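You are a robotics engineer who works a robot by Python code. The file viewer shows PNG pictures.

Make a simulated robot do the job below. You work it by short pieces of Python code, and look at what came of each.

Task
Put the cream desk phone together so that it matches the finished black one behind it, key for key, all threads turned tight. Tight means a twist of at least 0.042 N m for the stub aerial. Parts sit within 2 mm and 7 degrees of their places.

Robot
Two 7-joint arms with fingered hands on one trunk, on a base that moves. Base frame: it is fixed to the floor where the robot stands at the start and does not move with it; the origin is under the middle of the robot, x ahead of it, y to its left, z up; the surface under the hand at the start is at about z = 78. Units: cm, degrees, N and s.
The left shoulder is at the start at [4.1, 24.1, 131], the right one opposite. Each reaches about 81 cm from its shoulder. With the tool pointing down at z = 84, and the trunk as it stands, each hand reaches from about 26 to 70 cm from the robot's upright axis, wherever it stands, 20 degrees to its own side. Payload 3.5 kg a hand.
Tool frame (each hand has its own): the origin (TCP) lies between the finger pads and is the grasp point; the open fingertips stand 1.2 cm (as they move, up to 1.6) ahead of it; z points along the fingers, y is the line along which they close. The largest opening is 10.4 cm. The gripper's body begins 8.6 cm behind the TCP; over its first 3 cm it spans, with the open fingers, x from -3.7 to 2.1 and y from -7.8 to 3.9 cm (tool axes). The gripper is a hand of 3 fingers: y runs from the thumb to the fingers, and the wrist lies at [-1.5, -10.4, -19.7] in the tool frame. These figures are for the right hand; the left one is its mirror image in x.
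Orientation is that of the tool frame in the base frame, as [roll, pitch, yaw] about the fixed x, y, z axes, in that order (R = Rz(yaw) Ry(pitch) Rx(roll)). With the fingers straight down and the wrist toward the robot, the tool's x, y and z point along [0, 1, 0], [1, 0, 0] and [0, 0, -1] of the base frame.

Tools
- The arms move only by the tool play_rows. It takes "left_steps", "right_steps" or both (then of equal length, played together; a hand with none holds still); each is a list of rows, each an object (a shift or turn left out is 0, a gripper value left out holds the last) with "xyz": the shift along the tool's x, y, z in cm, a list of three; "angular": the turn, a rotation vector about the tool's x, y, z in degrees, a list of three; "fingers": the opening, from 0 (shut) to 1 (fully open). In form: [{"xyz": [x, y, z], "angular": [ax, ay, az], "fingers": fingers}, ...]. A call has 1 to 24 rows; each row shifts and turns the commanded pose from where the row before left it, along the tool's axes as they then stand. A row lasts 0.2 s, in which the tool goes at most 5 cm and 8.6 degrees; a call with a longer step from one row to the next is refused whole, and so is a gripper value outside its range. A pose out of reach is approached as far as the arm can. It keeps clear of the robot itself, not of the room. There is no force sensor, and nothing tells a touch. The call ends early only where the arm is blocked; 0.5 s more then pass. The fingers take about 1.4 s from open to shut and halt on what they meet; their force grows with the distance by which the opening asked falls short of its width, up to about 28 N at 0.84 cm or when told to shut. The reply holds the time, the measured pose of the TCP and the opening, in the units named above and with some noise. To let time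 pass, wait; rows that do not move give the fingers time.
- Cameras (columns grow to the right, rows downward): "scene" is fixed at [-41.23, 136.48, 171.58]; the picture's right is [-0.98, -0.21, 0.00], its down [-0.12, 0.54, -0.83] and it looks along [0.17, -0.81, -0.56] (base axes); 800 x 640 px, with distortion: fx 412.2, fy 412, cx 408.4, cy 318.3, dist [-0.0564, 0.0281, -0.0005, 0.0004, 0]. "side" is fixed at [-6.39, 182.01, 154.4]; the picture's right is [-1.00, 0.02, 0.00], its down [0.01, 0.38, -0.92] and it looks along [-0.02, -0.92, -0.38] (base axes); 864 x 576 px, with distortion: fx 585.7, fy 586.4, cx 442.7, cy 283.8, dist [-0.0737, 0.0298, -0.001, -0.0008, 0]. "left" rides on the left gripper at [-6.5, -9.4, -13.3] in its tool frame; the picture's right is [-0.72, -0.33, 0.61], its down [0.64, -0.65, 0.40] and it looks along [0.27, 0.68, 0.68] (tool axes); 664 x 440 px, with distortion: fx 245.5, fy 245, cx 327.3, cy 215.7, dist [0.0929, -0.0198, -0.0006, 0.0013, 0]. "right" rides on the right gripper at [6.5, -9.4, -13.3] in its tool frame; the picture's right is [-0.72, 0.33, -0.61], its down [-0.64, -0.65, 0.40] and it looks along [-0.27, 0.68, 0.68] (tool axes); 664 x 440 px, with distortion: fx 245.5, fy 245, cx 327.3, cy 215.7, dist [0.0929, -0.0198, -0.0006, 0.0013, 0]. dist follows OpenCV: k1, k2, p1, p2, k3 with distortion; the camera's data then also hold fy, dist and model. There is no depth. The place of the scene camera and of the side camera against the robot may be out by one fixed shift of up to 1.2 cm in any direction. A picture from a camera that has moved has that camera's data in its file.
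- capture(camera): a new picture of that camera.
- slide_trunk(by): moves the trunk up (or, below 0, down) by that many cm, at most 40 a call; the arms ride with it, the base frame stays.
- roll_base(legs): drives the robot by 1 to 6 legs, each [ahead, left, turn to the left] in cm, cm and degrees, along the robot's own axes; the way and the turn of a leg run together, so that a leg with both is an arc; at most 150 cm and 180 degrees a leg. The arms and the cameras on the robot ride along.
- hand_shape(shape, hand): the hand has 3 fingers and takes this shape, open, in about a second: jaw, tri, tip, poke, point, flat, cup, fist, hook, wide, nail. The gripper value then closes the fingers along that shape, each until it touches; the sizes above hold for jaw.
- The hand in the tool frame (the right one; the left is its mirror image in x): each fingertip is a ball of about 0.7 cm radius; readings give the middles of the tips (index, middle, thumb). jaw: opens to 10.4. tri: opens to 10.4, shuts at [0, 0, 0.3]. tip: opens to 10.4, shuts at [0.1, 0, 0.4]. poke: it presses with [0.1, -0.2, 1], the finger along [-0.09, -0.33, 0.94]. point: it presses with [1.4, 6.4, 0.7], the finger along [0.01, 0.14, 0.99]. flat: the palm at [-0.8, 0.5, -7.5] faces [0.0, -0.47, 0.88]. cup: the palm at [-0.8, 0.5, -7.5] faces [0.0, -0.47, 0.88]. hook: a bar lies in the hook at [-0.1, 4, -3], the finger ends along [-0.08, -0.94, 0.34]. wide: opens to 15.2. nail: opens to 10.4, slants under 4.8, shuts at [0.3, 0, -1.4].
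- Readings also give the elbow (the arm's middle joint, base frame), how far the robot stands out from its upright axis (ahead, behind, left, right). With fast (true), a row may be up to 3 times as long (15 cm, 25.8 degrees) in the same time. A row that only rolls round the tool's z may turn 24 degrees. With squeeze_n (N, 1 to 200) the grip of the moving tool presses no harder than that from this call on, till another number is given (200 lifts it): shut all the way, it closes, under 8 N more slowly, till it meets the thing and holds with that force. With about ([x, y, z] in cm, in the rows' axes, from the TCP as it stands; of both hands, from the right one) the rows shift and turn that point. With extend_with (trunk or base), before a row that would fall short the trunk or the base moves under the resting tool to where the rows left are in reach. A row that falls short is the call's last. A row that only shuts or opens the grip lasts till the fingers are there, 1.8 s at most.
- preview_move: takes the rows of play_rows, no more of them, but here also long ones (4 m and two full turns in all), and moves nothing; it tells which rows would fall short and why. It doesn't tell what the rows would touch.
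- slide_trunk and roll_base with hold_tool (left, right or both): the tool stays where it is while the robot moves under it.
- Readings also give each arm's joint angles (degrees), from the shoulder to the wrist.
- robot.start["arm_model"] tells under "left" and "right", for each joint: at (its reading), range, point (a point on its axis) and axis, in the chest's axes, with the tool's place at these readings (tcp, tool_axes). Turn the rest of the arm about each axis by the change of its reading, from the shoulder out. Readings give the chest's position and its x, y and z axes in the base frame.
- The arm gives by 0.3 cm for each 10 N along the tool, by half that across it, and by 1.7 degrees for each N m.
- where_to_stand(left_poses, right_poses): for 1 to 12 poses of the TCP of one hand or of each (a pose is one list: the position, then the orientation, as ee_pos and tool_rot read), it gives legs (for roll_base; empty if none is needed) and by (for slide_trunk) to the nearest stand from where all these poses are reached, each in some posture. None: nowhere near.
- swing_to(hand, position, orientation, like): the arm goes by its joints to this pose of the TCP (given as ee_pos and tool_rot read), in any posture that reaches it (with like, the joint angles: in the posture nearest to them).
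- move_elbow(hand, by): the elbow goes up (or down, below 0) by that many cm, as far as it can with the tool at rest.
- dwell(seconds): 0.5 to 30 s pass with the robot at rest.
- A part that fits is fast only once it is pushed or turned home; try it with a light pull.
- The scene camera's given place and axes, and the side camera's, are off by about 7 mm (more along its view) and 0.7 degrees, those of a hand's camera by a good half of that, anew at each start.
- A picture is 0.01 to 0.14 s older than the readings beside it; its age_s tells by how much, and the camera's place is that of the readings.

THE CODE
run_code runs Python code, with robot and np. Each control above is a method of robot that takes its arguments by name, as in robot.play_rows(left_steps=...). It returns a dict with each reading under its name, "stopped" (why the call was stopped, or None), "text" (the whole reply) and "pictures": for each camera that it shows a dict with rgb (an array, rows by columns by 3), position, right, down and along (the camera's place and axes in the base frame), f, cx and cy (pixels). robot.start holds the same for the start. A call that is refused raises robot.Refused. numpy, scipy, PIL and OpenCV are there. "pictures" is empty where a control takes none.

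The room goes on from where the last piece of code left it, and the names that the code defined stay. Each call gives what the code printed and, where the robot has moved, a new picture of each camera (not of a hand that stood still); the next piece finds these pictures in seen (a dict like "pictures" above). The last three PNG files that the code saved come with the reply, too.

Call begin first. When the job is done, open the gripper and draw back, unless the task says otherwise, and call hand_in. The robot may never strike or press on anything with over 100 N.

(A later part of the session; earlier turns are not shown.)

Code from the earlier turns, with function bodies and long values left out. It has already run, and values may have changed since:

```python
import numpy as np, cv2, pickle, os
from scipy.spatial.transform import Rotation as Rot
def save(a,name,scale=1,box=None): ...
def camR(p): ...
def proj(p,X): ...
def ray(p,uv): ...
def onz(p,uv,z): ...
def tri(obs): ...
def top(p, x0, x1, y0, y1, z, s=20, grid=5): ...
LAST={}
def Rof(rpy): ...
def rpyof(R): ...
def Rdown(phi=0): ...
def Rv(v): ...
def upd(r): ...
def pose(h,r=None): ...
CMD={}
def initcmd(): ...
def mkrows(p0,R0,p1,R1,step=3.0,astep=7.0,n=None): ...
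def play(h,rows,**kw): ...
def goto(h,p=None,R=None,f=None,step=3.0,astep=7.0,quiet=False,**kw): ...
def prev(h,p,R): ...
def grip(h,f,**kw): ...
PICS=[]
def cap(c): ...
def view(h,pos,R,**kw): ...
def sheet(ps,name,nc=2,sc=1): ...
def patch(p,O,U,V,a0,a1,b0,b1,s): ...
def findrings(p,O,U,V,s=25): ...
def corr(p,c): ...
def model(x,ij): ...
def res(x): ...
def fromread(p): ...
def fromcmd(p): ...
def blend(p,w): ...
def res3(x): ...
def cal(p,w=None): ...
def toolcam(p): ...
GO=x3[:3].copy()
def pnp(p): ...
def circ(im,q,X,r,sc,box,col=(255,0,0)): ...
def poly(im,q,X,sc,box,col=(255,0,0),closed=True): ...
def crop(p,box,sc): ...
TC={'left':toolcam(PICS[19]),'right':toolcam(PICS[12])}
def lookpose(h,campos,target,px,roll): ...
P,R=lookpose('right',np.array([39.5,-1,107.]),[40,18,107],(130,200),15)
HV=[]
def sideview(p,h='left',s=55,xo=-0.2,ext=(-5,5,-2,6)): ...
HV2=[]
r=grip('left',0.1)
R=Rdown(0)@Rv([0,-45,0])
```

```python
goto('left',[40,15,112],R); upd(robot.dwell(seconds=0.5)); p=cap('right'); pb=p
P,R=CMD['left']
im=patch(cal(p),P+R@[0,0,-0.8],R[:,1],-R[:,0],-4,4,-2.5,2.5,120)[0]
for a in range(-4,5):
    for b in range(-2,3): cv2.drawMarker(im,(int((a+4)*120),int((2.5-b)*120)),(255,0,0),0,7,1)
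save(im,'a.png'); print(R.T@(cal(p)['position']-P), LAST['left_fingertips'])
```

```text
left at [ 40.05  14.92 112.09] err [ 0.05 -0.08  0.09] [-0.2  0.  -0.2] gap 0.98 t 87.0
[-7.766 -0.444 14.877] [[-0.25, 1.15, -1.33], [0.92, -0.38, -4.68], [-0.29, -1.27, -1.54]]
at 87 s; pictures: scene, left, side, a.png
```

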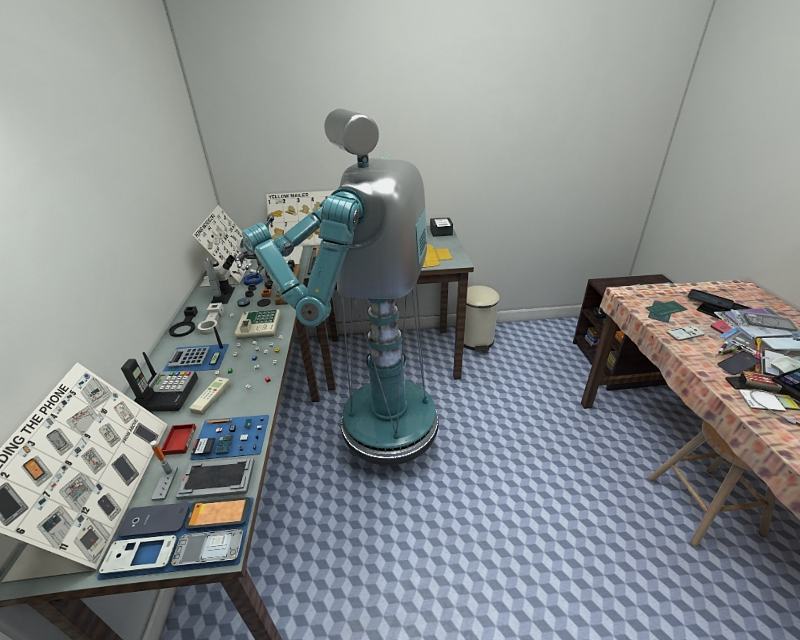

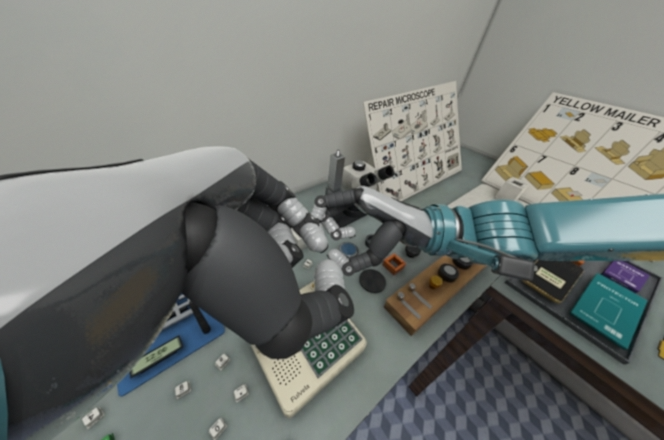

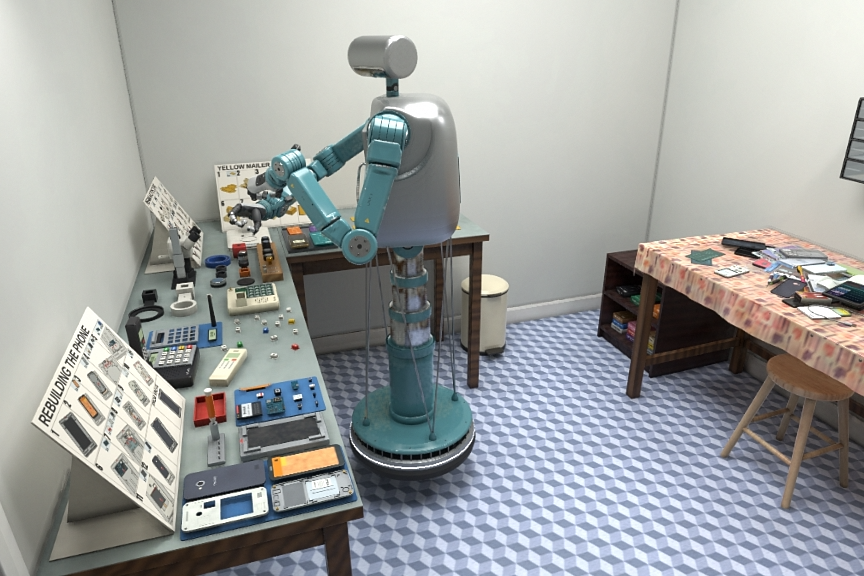

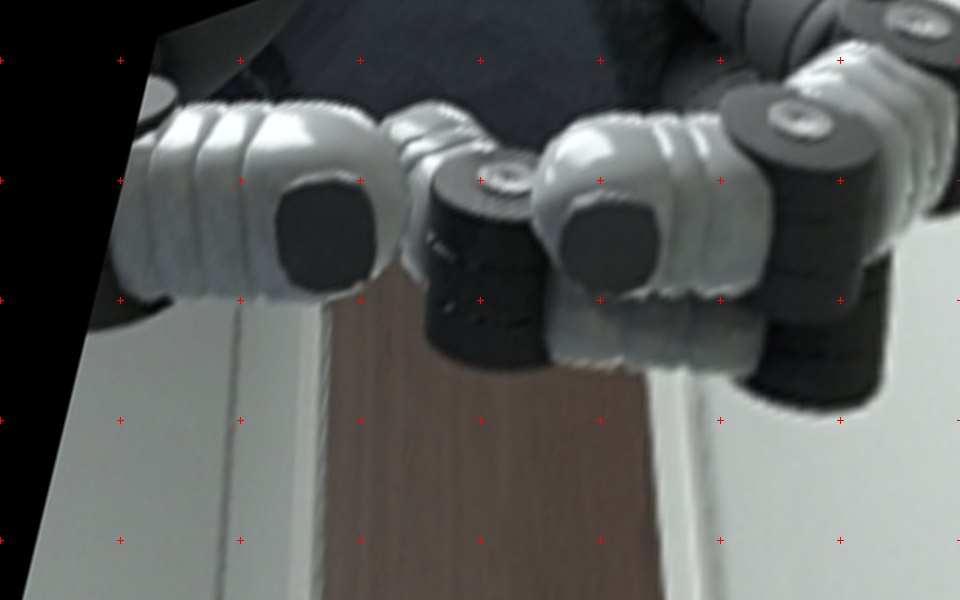

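```python
goto('left',[40,28,106],Rdown(0))
goto('right',[46,0,106],CMD['right'][1]); goto('right',[40,-18,108],Rdown(10))
KEYS={'4':(48.7,43.1,215),'CALL':(44.8,40.9,25),'8':(47.9,32.3,12),'#':(49.8,27.0,35),'*':(44.4,24.3,192),'0':(41.4,27.7,212),'RDL':(39.6,32.8,5),'7':(37.1,28.7,10),'1':(36.1,37.5,-50),'9':(33.7,47.4,77),'6':(37.3,24.0,12),'2':(36.2,19.0,12),'MUTE':(33.4,27.2,90),'5':(30.9,34,15),'END':(29,42.8,230),'3':(64.3,8.8,220)}
def UV(a): a=np.radians(a); return np.array([np.sin(a),-np.cos(a),0]),np.array([np.cos(a),np.sin(a),0])
def stereo(ps,xy,zs,half=0.6,s=30):
    sc=[]
    for z in zs:
        pa=[patch(q,np.array([xy[0],xy[1],z]),*UV(0),-half,half,-half,half,s)[0].astype(np.float32).mean(2) for q in ps]
        pa=[(a-a.mean())/a.std() for a in pa]
        sc.append(np.mean([np.mean(pa[i]*pa[j]) for i in range(len(pa)) for j in range(i)]))
    return zs[int(np.argmax(sc))],max(sc)
QS={i:pnp(PICS[i]) for i in (12,13,14,15,16,17,18,19,22,23,25)}
for z in (79.2,):
    sheet([patch(QS[i],np.array([41,26,z]),*UV(0),-8,8,-10,10,22)[0] for i in (12,13,14,15,16,17,18,22)],'a.png',4)
for k in ('0','*','#','6','7'):
    print(k,stereo([QS[i] for i in (12,16,17,18)],KEYS[k][:2],np.arange(78,80.5,0.05),0.7))
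```

```text
left at [ 39.97  27.86 105.96] err [-0.03 -0.14 -0.04] [ 0.   0.  -0.2] gap 0.98 t 89.3
right at [ 46.08  -0.04 105.95] err [ 0.08 -0.04 -0.05] [-0.1  0.2  0.2] gap 1.63 t 90.8
right at [ 39.99 -18.09 108.03] err [-0.01 -0.09  0.03] [-0.1  0.1 -0.2] gap 1.63 t 93.4
0 (np.float64(78.94999999999995), np.float32(0.9193225))
* (np.float64(78.89999999999995), np.float32(0.96252006))
# (np.float64(78.44999999999997), np.float32(0.38224408))
6 (np.float64(78.99999999999994), np.float32(0.62077063))
7 (np.float64(79.49999999999991), np.float32(0.6329918))
at 93 s; pictures: scene, right, left, side, a.png
```

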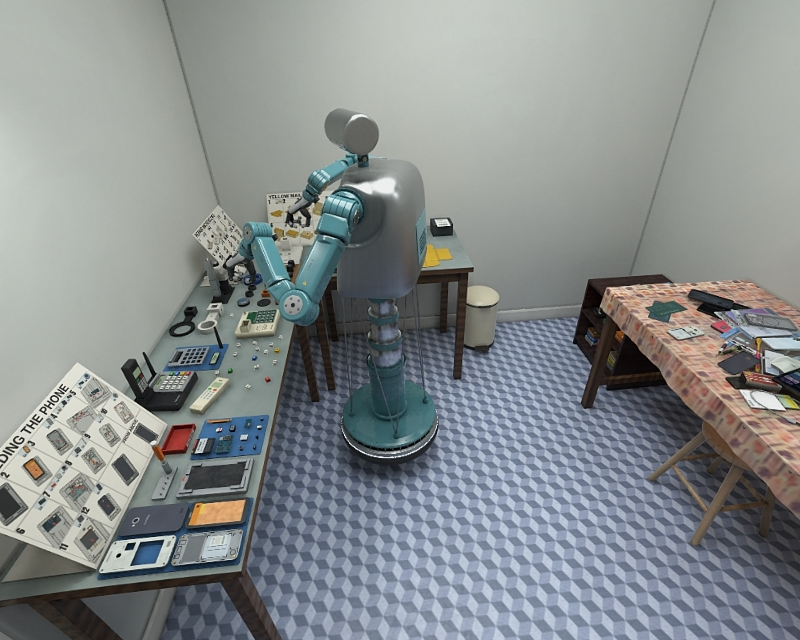

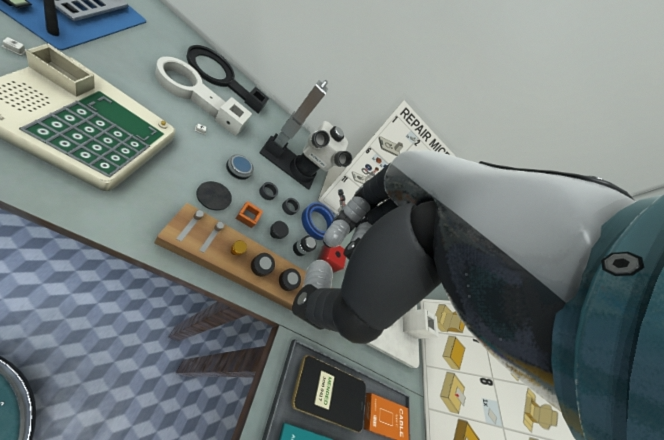

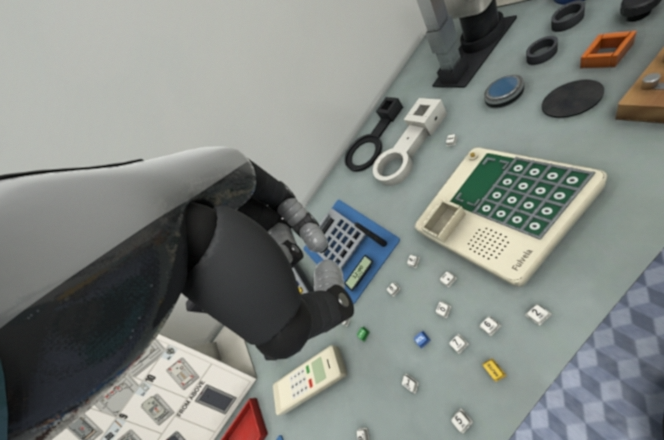

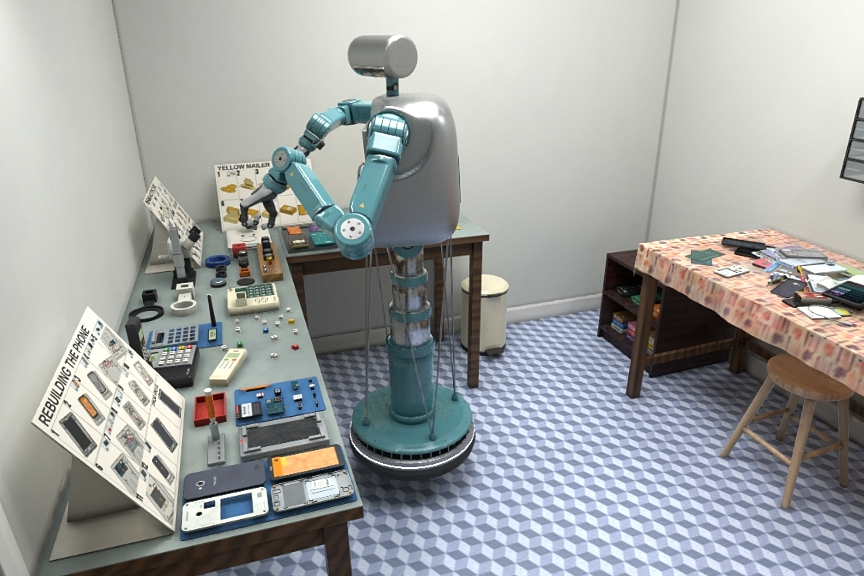

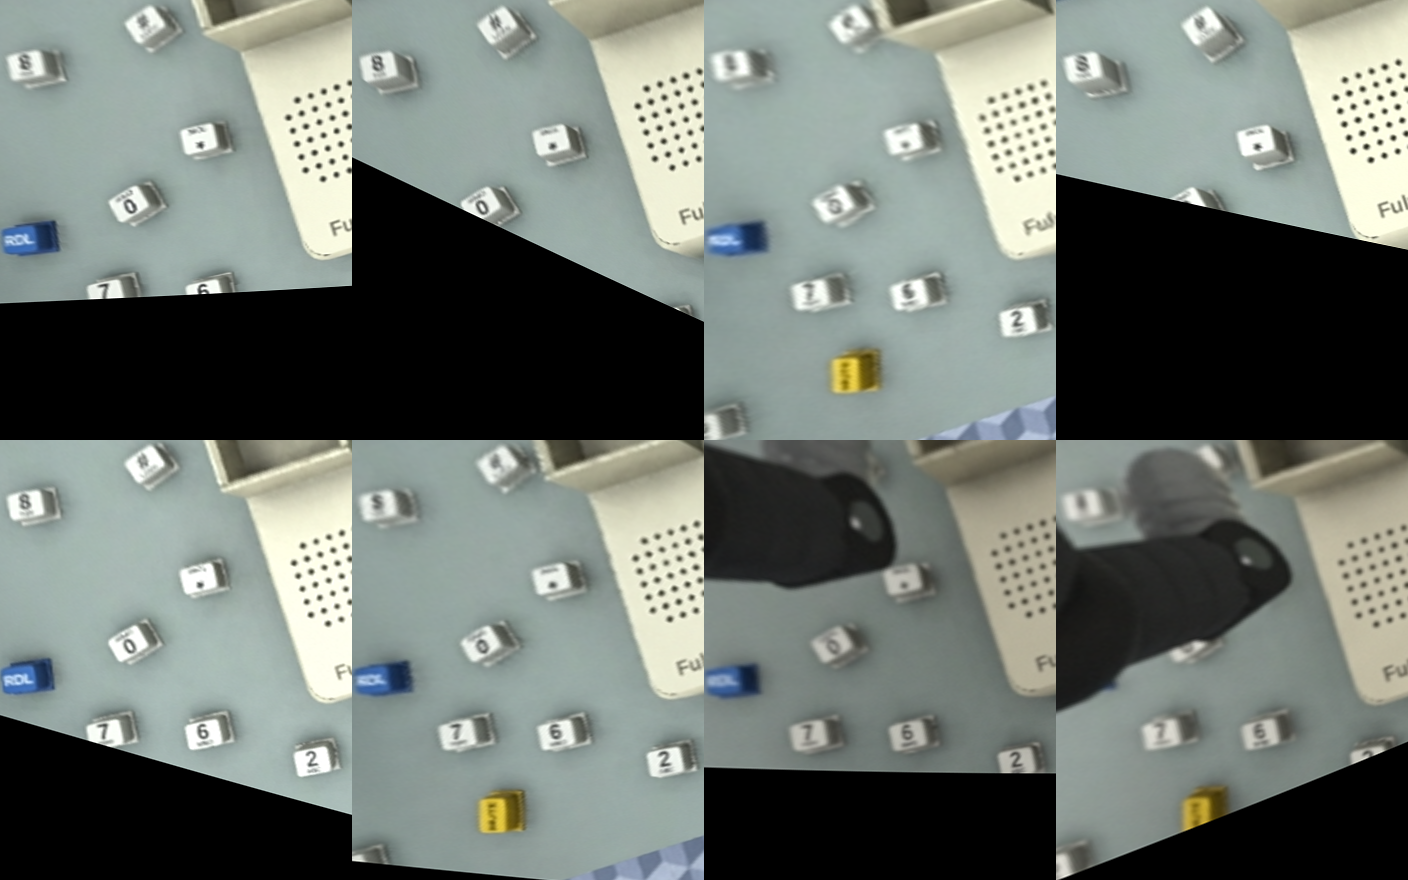

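```python
SV=[]
for pos,ph in [([42,25,86],0),([40,33,84],0),([38,41,84],0),([37,50,85],0),([52,47,87],0),([53,38,90],0),([48,31,89],0),([47,27,89],17),([64,15,92],-10)]:
    if pos[0]>60: goto('left',[50,22,94],Rdown(0))
    p=view('left',pos,Rdown(ph),quiet=True)
    if p: SV.append(p)
goto('left',[50,22,96],Rdown(0))
print([p['id'] for p in SV])
ZK=78.93
def bestview(X,ps):
    best=[]
    for p in ps:
        q=cal(p); uv=proj(q,np.array([[X[0]+a,X[1]+b,X[2]] for a,b in((0,0),(1,0),(0,1))]))
        if not(20<uv[0,0]<644 and 20<uv[0,1]<420): continue
        if (p['cam']=='left' and uv[0,0]<375 and uv[0,1]>130) or (p['cam']=='right' and uv[0,0]>280 and uv[0,1]>130): continue
        best.append((-np.linalg.svd(uv[1:]-uv[0])[1][1],p['id']))
    return [i for a,i in sorted(best)]
ims=[]
for k,(x_,y_,a) in KEYS.items():
    b=bestview([x_,y_,ZK],SV); print(k,b)
    ims.append(patch(cal(PICS[b[0]]),np.array([x_,y_,ZK]),*UV(a),-1.75,1.75,-1.75,1.75,80)[0])
sheet(ims,'a.png',4)
```

```text
left at [50.03 21.7  94.04] err [ 0.03 -0.3   0.04] [ 0.1 -0.1 -0.3] gap 0.98 t 108.9
left at [49.98 21.85 96.17] err [-0.02 -0.15  0.17] [-0.1 -0.4 -0.2] gap 0.98 t 112.9
[36, 37, 38, 39, 40, 41, 42, 43, 44]
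4 [40, 41]
CALL [40, 39]
8 [40, 41, 42, 39, 38]
# [41, 42, 43, 38]
* [42, 43, 37, 38]
0 [42, 43, 37, 39, 38]
RDL [42, 38, 39]
7 [37, 38, 36]
1 [38, 39]
9 [39]
6 [42, 37, 38, 36]
2 [37, 36]
MUTE [37, 38]
5 [38]
END [39]
3 [44, 43, 42, 36]
at 113 s; pictures: scene, left, side, a.png
```

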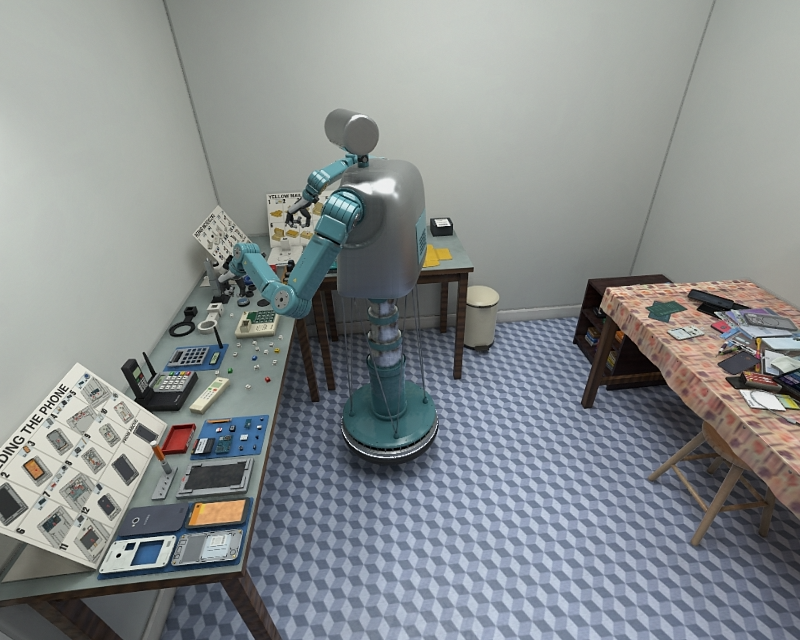

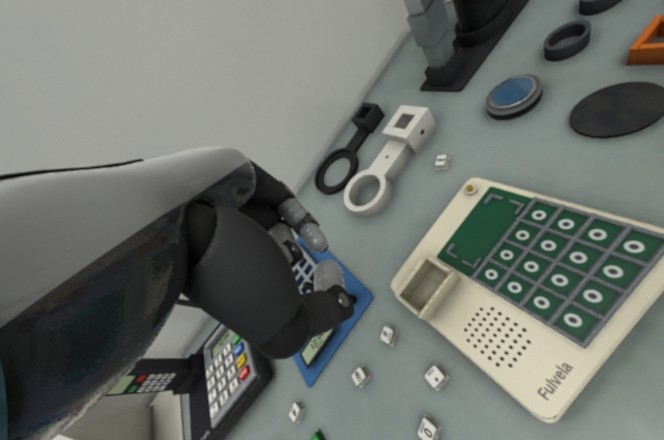

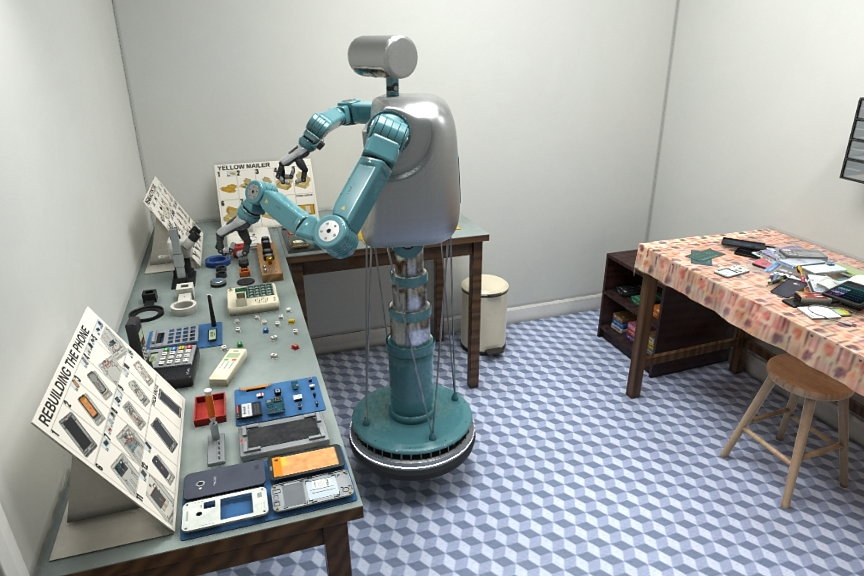

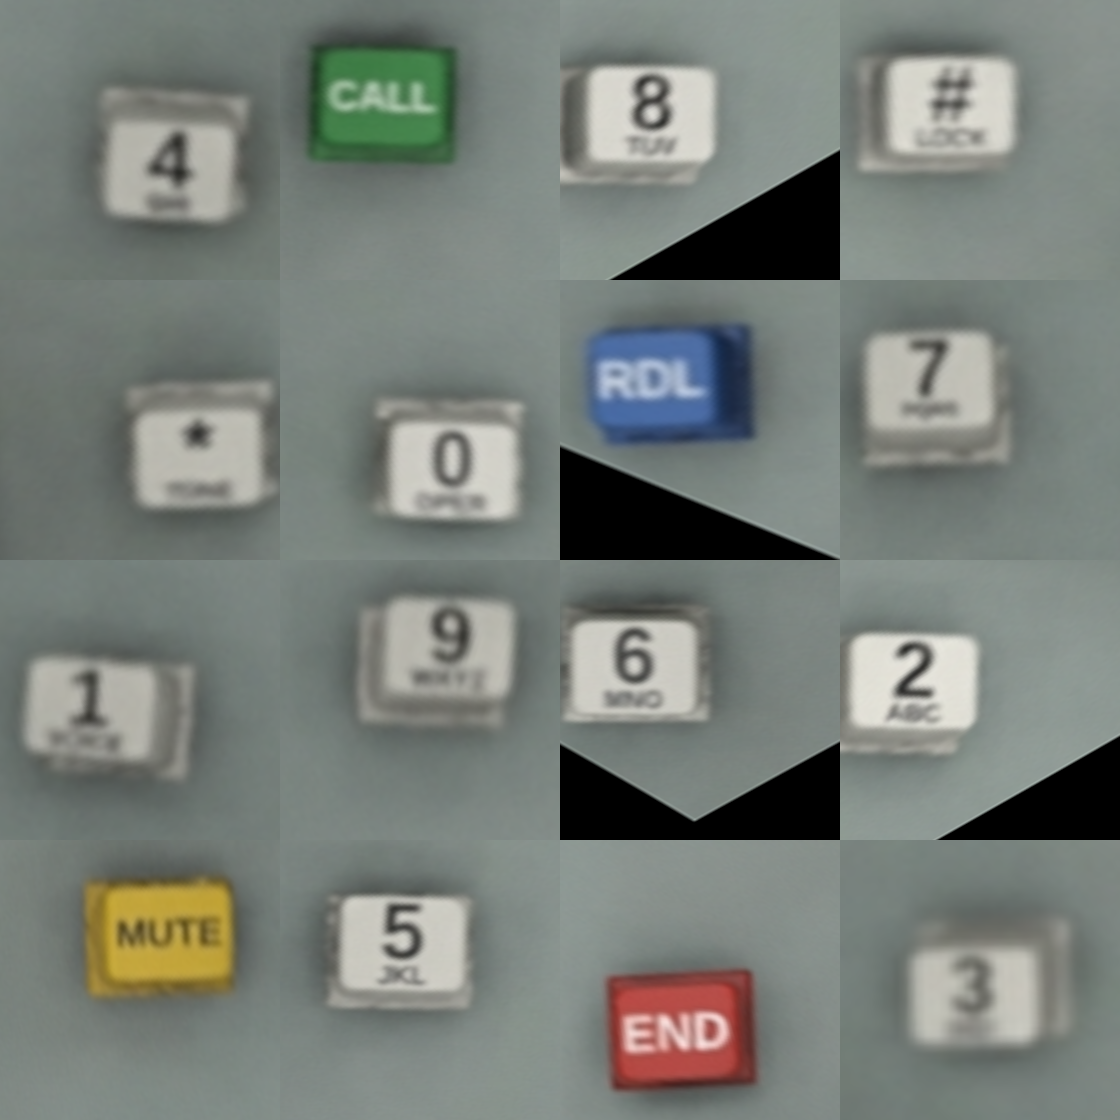

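```python
lib4=r'''
from scipy.optimize import least_squares, minimize
from scipy import ndimage as ndi
def samp(img,uv,order=1):
    c=[uv[...,1],uv[...,0]]
    if img.ndim==2: return ndi.map_coordinates(img,c,order=order,mode='nearest')
    return np.stack([ndi.map_coordinates(img[...,i],c,order=order,mode='nearest') for i in range(3)],-1)
def up(p,k=4):
    if '_up' not in p: p['_up']=cv2.resize(p['rgb'].astype(np.float32),None,fx=k,fy=k,interpolation=cv2.INTER_CUBIC)
    return p['_up']
def sampu(q,X):
    uv=proj(q,X); return samp(up(q),(uv+.5)*4-.5)
def Rkey(a):
    u,v=UV(a); return np.stack([u,v,[0,0,1]],1)
def rectedge(w,d,m=0.2,n=12):
    P=[];N=[]
    for t in np.linspace(-1,1,n):
        for sg in(-1,1):
            P+=[[t*(w/2-m),sg*d/2,0],[sg*w/2,t*(d/2-m),0]]; N+=[[0,sg,0],[sg,0,0]]
    return np.array(P),np.array(N,float)
def fittop(q,X,a,w=1.6,d=1.2,rng=1.2,eps=0.05):
    P,N=rectedge(w,d); X=np.array(X,float)
    def score(v,e):
        R=Rkey(a+v[2]); C=X+[v[0],v[1],0]
        i=sampu(q,C+(P-e*N)@R.T); o=sampu(q,C+(P+e*N)@R.T); m=np.median(sampu(q,C+(P-0.11*N)@R.T),0)
        return -np.mean(np.minimum(np.linalg.norm(o-m,axis=1),70)-np.minimum(np.linalg.norm(i-m,axis=1),70))
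    g=np.arange(-rng,rng+.01,0.1)
    b=min((score([x,y,0],0.1),x,y) for x in g for y in g)
    v=np.array([b[1],b[2],0.])
    for e in(0.1,eps):
        so=minimize(score,v,args=(e,),method='Nelder-Mead',options=dict(initial_simplex=v+np.array([[0,0,0],[.05,0,0],[0,.05,0],[0,0,3]]),xatol=2e-3,fatol=1e-2)); v=so.x
    return X+[v[0],v[1],0],a+v[2],-so.fun
def keyimg(q,C,a,s=80,h=1.5,draw=True):
    im=patch(q,np.array(C,float),*UV(a),-h,h,-h,h,s)[0]
    if draw: cv2.rectangle(im,(int((h-.8)*s),int((h-.6)*s)),(int((h+.8)*s)-1,int((h+.6)*s)-1),(255,0,255),1)
    return im
'''
open('lib4.py','w').write(lib4); exec(lib4)
KP={};KV={};ims=[]
for k,(x_,y_,a) in KEYS.items():
    b=bestview([x_,y_,ZK],SV); 
    for n,i in enumerate(b[:3]):
        q=cal(PICS[i]); C,aa,sc=fittop(q,[x_,y_,ZK] if n==0 else KP[k][0],a if n==0 else KP[k][1],rng=1.0 if n==0 else 0.3); print(k,i,C,round(aa,1),round(sc))
        if n==0: KP[k]=(C,aa); KV[k]=q; ims.append(keyimg(q,C,aa))
sheet(ims,'a.png',4)
```

```text
4 40 [48.787 43.608 78.93 ] 211.6 42
4 41 [48.755 43.732 78.93 ] 212.4 38
CALL 40 [45.088 41.543 78.93 ] 23.3 38
CALL 39 [45.169 41.489 78.93 ] 24.2 34
8 40 [48.078 32.968 78.93 ] 11.8 43
8 41 [48.015 33.025 78.93 ] 12.1 42
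8 42 [48.115 33.145 78.93 ] 11.5 45
# 41 [49.919 27.561 78.93 ] 34.9 47
# 42 [50.007 27.591 78.93 ] 34.3 47
# 43 [49.972 27.678 78.93 ] 33.3 41
* 42 [44.703 25.169 78.93 ] 192.7 41
* 43 [44.682 25.211 78.93 ] 193.7 36
* 37 [44.666 25.127 78.93 ] 193.2 38
0 42 [41.693 28.431 78.93 ] 210.0 44
0 43 [41.685 28.443 78.93 ] 209.7 43
0 37 [41.638 28.341 78.93 ] 210.5 41
RDL 42 [40.036 33.503 78.93 ] 7.5 39
RDL 38 [40.026 33.269 78.93 ] 9.2 37
RDL 39 [40.098 33.256 78.93 ] 7.0 42
7 37 [37.476 29.419 78.93 ] 10.9 45
7 38 [37.523 29.338 78.93 ] 11.5 41
7 36 [37.594 29.462 78.93 ] 11.2 45
1 38 [36.481 37.953 78.93 ] -53.3 42
1 39 [36.589 37.991 78.93 ] -54.1 36
9 39 [34.171 47.958 78.93 ] 75.1 45
6 42 [37.503 24.957 78.93 ] 12.4 46
6 37 [37.475 24.879 78.93 ] 13.3 41
6 38 [37.524 24.712 78.93 ] 13.6 43
2 37 [36.232 19.89  78.93 ] 11.6 40
2 36 [36.345 19.884 78.93 ] 10.3 44
MUTE 37 [33.717 27.784 78.93 ] 90.2 44
MUTE 38 [33.798 27.679 78.93 ] 92.4 44
5 38 [31.293 34.279 78.93 ] 13.6 47
END 39 [29.667 43.049 78.93 ] 233.6 39
3 44 [64.521  8.876 78.93 ] 221.2 42
3 43 [64.565  8.861 78.93 ] 222.3 41
3 42 [64.535  8.851 78.93 ] 220.1 37
at 113 s; pictures: a.png
```

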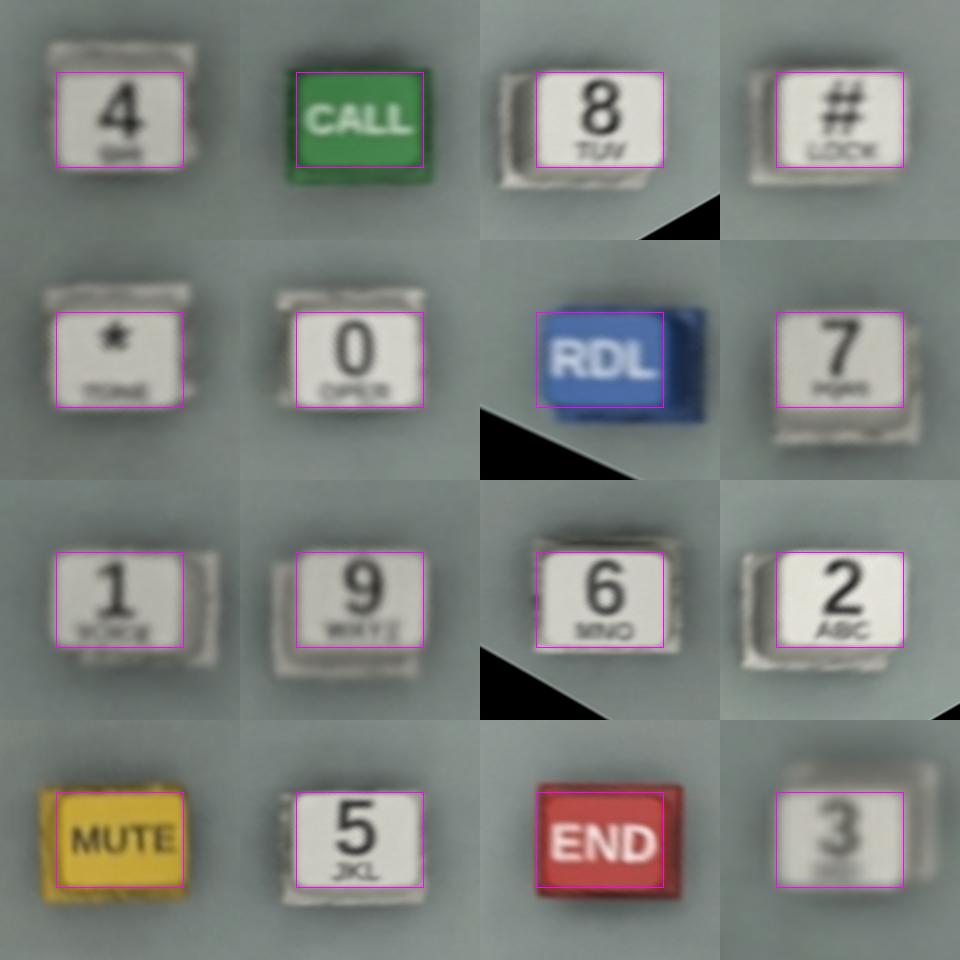

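```python
PIN=np.array([-0.28,-0.08,-0.65])   # the point between the nails' lower faces, tool frame
def tcp_for(X,R,off=PIN): return np.array(X,float)-R@off
C,a=KP['5']; R=Rdown(a)
T=tcp_for(C+[0,0,-0.3],R); print(T,prev('left',T,R))
goto('left',T+[0,0,10],R,f=0.2); goto('left',T+[0,0,1.5],R); upd(robot.dwell(seconds=0.5)); p=cap('left'); q=cal(p)
C2,a2,sc=fittop(q,C,a,rng=0.3); print(C2,a2,sc,LAST['left_fingertips'])
def keywire(im,q,C,Rk,sc,box,col=(255,0,255),H=0.93):
    c=np.array([[1,1],[1,-1],[-1,-1],[-1,1.]])
    poly(im,q,C+np.c_[c*[.8,.6],np.zeros(4)]@Rk.T,sc,box,col)
    poly(im,q,C+np.c_[c*[.95,.75],-H*np.ones(4)]@Rk.T,sc,box,(0,255,255))
box=(280,210,390,330); im=crop(p,box,8); keywire(im,q,C2,Rkey(a2),8,box); save(im,'a.png')
```

```text
[31.304 34.57  77.98 ] every row is in reach
left fingertips at the last pose, as now bent (base frame): [[32.5, 34.4, 79.3], [30.7, 35.2, 82.7], [30.1, 33.9, 79.5]]
left at [31.29 34.34 88.06] err [-0.01 -0.23  0.08] [ 0.1 -0.2 -0.1] gap 2.04 t 115.0
left at [31.37 34.45 79.44] err [ 0.07 -0.12 -0.04] [ 0.2 -0.1 -0.1] gap 2.04 t 116.1
[31.379 34.344 78.93 ] 13.562749260798213 15.206694602966309 [[-0.24, 1.77, -1.3], [0.92, -0.38, -4.68], [-0.29, -1.79, -1.54]]
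at 117 s; pictures: scene, left, side, a.png
```

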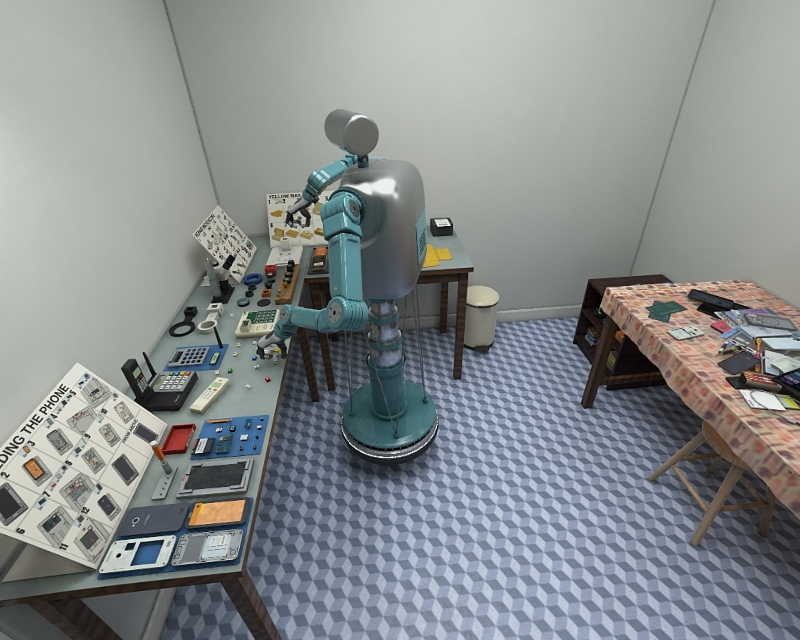

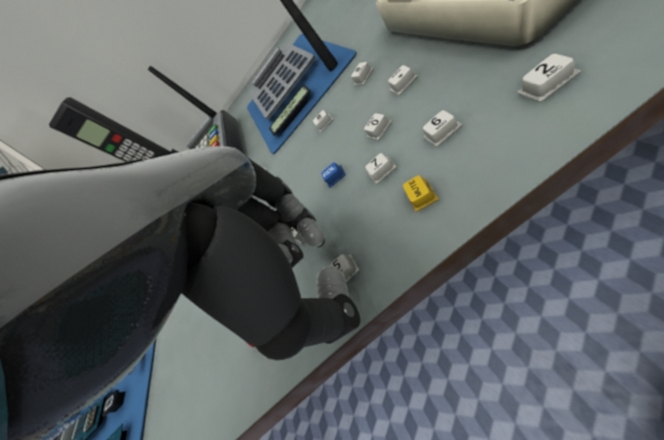

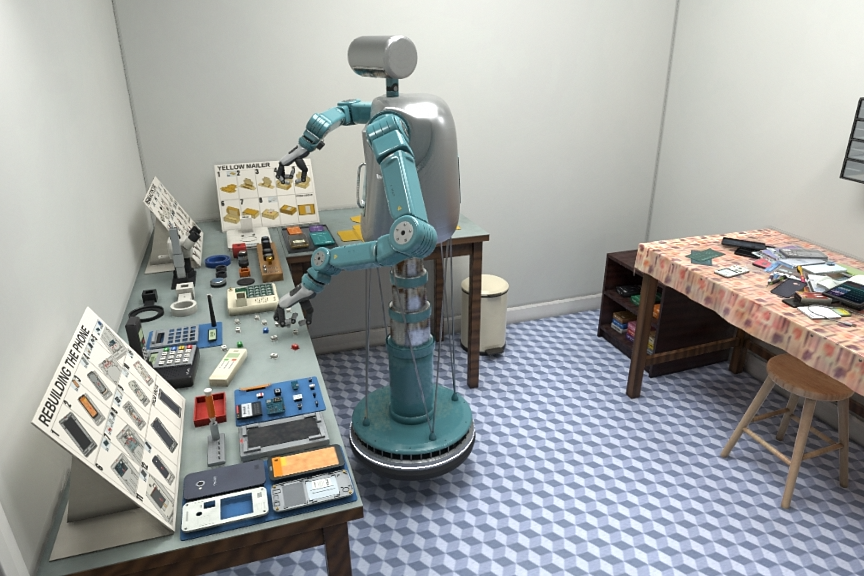

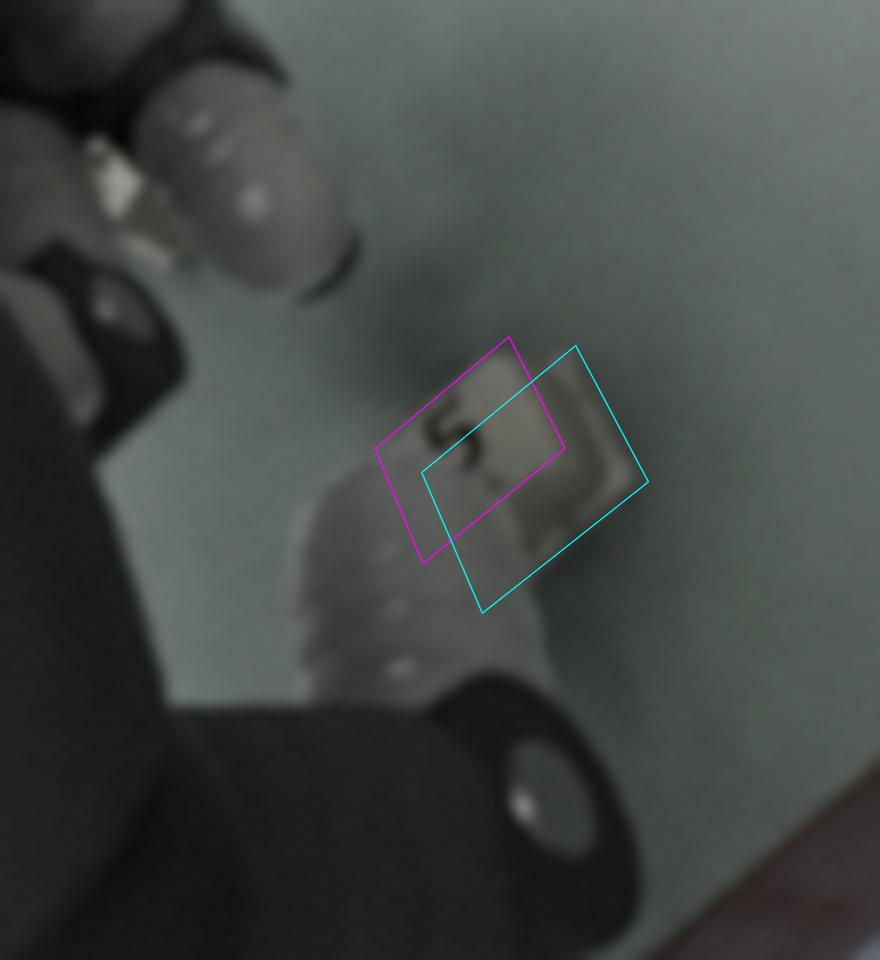

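```python
def settle(t=0.5): return upd(robot.dwell(seconds=t))
def bright(im,g=None):
    im=im.astype(np.float32); g=g or 235/np.percentile(im,99.5); return np.clip(im*g,0,255).astype(np.uint8)
BOX=(295,220,365,300)
goto('left',T+[0.04,0.03,0],R,step=0.8); settle(); p1=cap('left')
r=grip('left',0.0,squeeze_n=5); print(r['left_finger_gap'],r['left_fingertips'],r['left_ee_pos']); p2=cap('left')
goto('left',T+[0,0,3],R,step=0.8); settle(); p3=cap('left'); print(LAST['left_finger_gap'],LAST['left_fingertips'])
ims=[]
for p in(p1,p2,p3):
    im=bright(crop(p,BOX,8)); 
    if p is not p3: keywire(im,cal(p),(C+C2)/2,Rkey(a),8,BOX)
    ims.append(im)
sheet(ims,'a.png',3)
```

```text
left at [31.31 34.43 78.07] err [-0.03 -0.17  0.09] [ 0.2 -0.1 -0.1] gap 2.04 t 117.4
0.72 [[-0.42, 0.98, -1.29], [0.79, -0.31, -5.25], [-0.28, -1.45, -1.51]] [31.31, 34.44, 78.09]
left at [31.21 34.49 80.91] err [-0.09 -0.08 -0.07] [ 0.2 -0.1 -0.1] gap 0.72 t 120.7
0.72 [[-0.42, 0.98, -1.29], [0.82, -0.27, -5.72], [-0.28, -1.45, -1.51]]
at 121 s; pictures: scene, left, side, a.png
```

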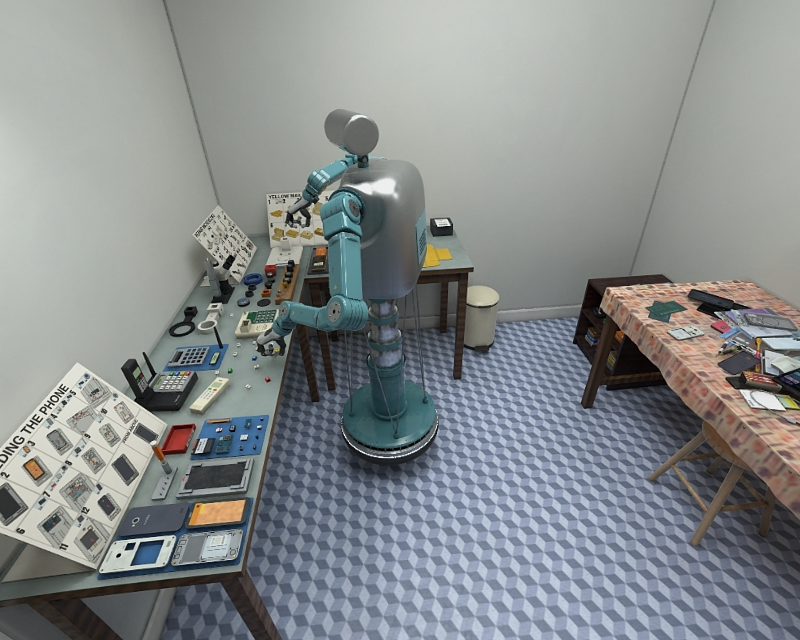

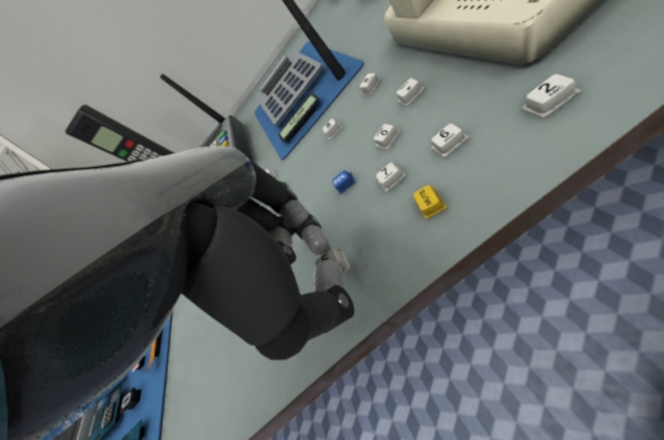

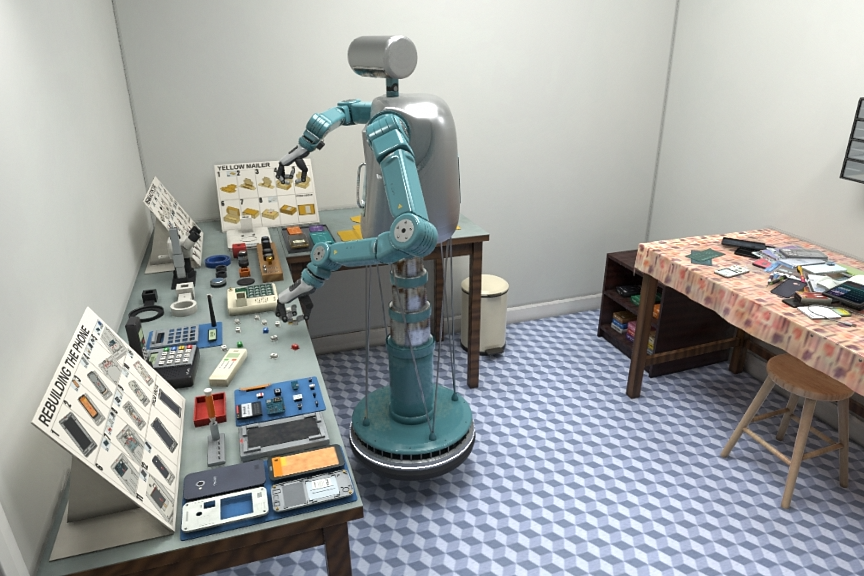

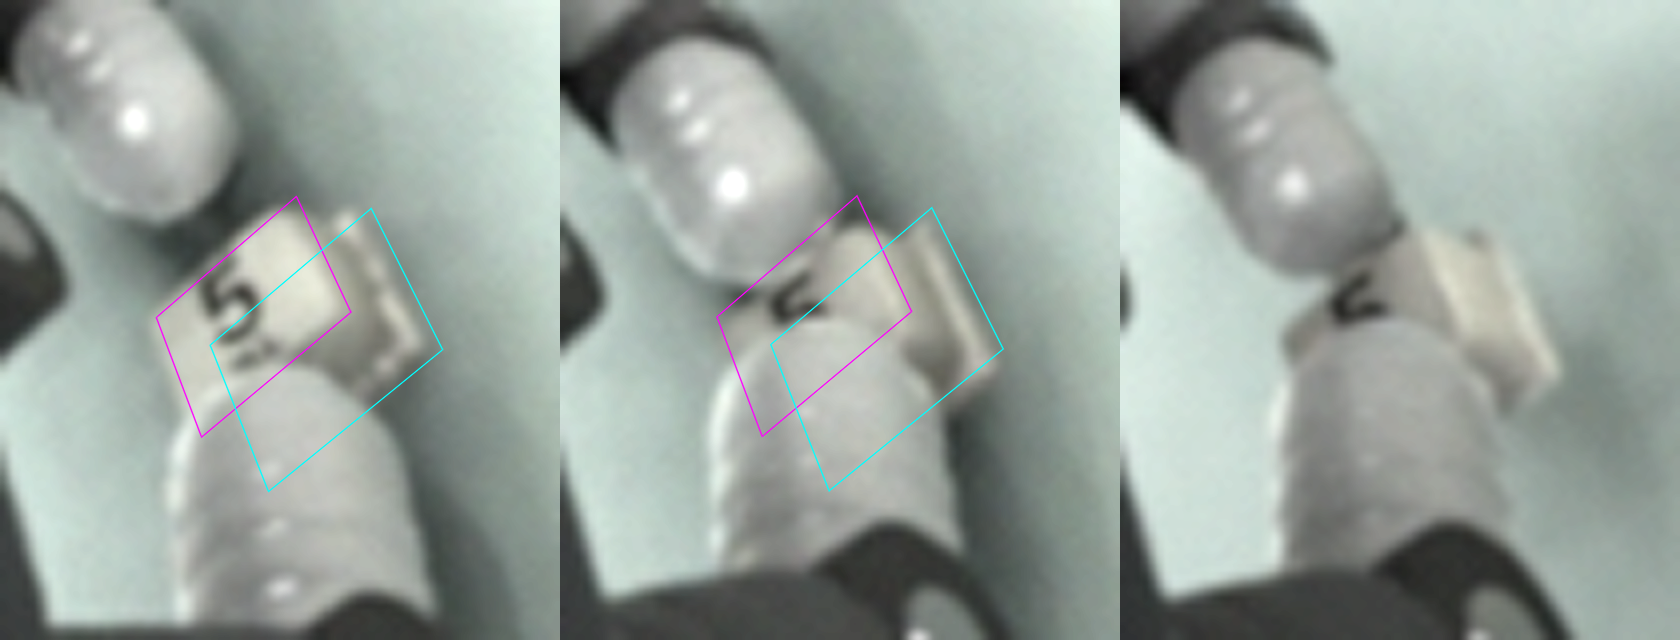

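```python
for cam in ([51,-7,93.],[48,-8,93.]):
  for px in ((130,200),(130,120)):
    for roll in(-30,0,25):
        P,Rr=lookpose('right',np.array(cam),GO+[0,0,2],px,roll)
        t=prev('right',P,Rr)
        print(cam,px,roll,P,'wrist',P+Rr@[-1.5,-10.4,-19.7],'thumb',P+Rr@[0,-4.5,-1],t.split('\n')[0][:170])
```

```text
[51, -7, 93.0] (130, 200) -30 [58.041  8.437 89.002] wrist [ 57.955 -12.007  97.978] thumb [58.106  4.295 86.979] right hand would fall short: row 8 (row 8: the arm is stretched; short by 4.4 cm and 10.0 degrees; the last pose is in reach with the trunk moved by -20.0 cm; with extend
[51, -7, 93.0] (130, 200) 0 [58.767  5.885 84.197] wrist [ 58.144 -13.467  95.315] thumb [57.022  1.799 82.968] right hand would fall short: row 7, 8 (row 7: joint 3 at its end (1 is at the shoulder); short by 0.9 cm and 2.0 degrees; the last pose is in reach with the trunk moved b
[51, -7, 93.0] (130, 200) 25 [57.242  3.513 80.576] wrist [ 57.132 -14.776  93.382] thumb [54.428 -0.138 80.53 ] right hand would fall short: row 7, 8 (row 7: the arm is stretched; short by 1.2 cm and 2.0 degrees; the last pose is in reach with the trunk moved by -20.0 cm; with exte
[51, -7, 93.0] (130, 120) -30 [60.511  6.322 87.008] wrist [ 56.823 -11.933  99.323] thumb [60.064  1.913 85.738] right hand would fall short: row 8 (row 8: the arm is stretched; short by 3.6 cm and 7.0 degrees; the last pose is in reach with the trunk moved by -15.0 cm; with extend_
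[51, -7, 93.0] (130, 120) 0 [59.575  3.123 81.693] wrist [ 57.767 -13.048  96.982] thumb [57.657 -1.059 81.394] right hand would fall short: row 7, 8 (row 7: the arm is stretched; short by 0.5 cm and 1.0 degrees; the last pose is in reach with the trunk moved by -20.0 cm; with exte
[51, -7, 93.0] (130, 120) 25 [56.528  0.543 78.29 ] wrist [ 57.485 -14.219  95.014] thumb [53.882 -3.126 79.179] right hand would fall short: row 7, 8 (row 7: the arm is stretched; short by 1.1 cm and 1.0 degrees; the last pose is in reach with the trunk moved by -20.0 cm; with exte
[48, -8, 93.0] (130, 200) -30 [57.538  6.084 89.191] wrist [ 54.015 -14.175  97.889] thumb [56.903  2.019 87.112] right hand would fall short: row 8 (row 8: the arm is stretched; short by 1.8 cm and 4.0 degrees; the last pose is in reach with the trunk moved by -10.0 cm; with extend_
[48, -8, 93.0] (130, 200) 0 [57.821  3.514 84.349] wrist [ 53.954 -15.609  95.206] thumb [55.412 -0.203 83.071] right hand would fall short: row 8 (row 8: the arm is stretched; short by 3.0 cm and 5.0 degrees; the last pose is in reach with the trunk moved by -15.0 cm; with extend_
[48, -8, 93.0] (130, 200) 25 [55.915  1.483 80.701] wrist [ 52.735 -16.702  93.259] thumb [52.527 -1.641 80.614] right hand would fall short: row 8 (row 8: joint 3 at its end (1 is at the shoulder); short by 3.2 cm and 4.0 degrees; the last pose is in reach with the trunk moved by -
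[48, -8, 93.0] (130, 120) -30 [59.616  3.611 87.161] wrist [ 52.913 -13.93   99.239] thumb [58.431 -0.641 85.833] right hand would fall short: row 8 (row 8: the arm is stretched; short by 0.7 cm and 1.0 degrees; the last pose is in reach with the trunk moved by -10.0 cm; with extend_
[48, -8, 93.0] (130, 120) 0 [58.151  0.689 81.806] wrist [ 53.654 -15.155  96.88 ] thumb [55.556 -3.105 81.456] right hand would fall short: row 8 (row 8: joint 3 at its end (1 is at the shoulder); short by 2.3 cm and 3.0 degrees; the last pose is in reach with the trunk moved by -
[48, -8, 93.0] (130, 120) 25 [54.71  -1.293 78.377] wrist [ 53.178 -16.235  94.896] thumb [51.485 -4.476 79.225] right hand would fall short: row 8 (row 8: the arm is stretched; short by 2.8 cm and 3.0 degrees; the last pose is in reach with the trunk moved by -10.0 cm; with extend_
at 121 s; pictures: scene, side
```

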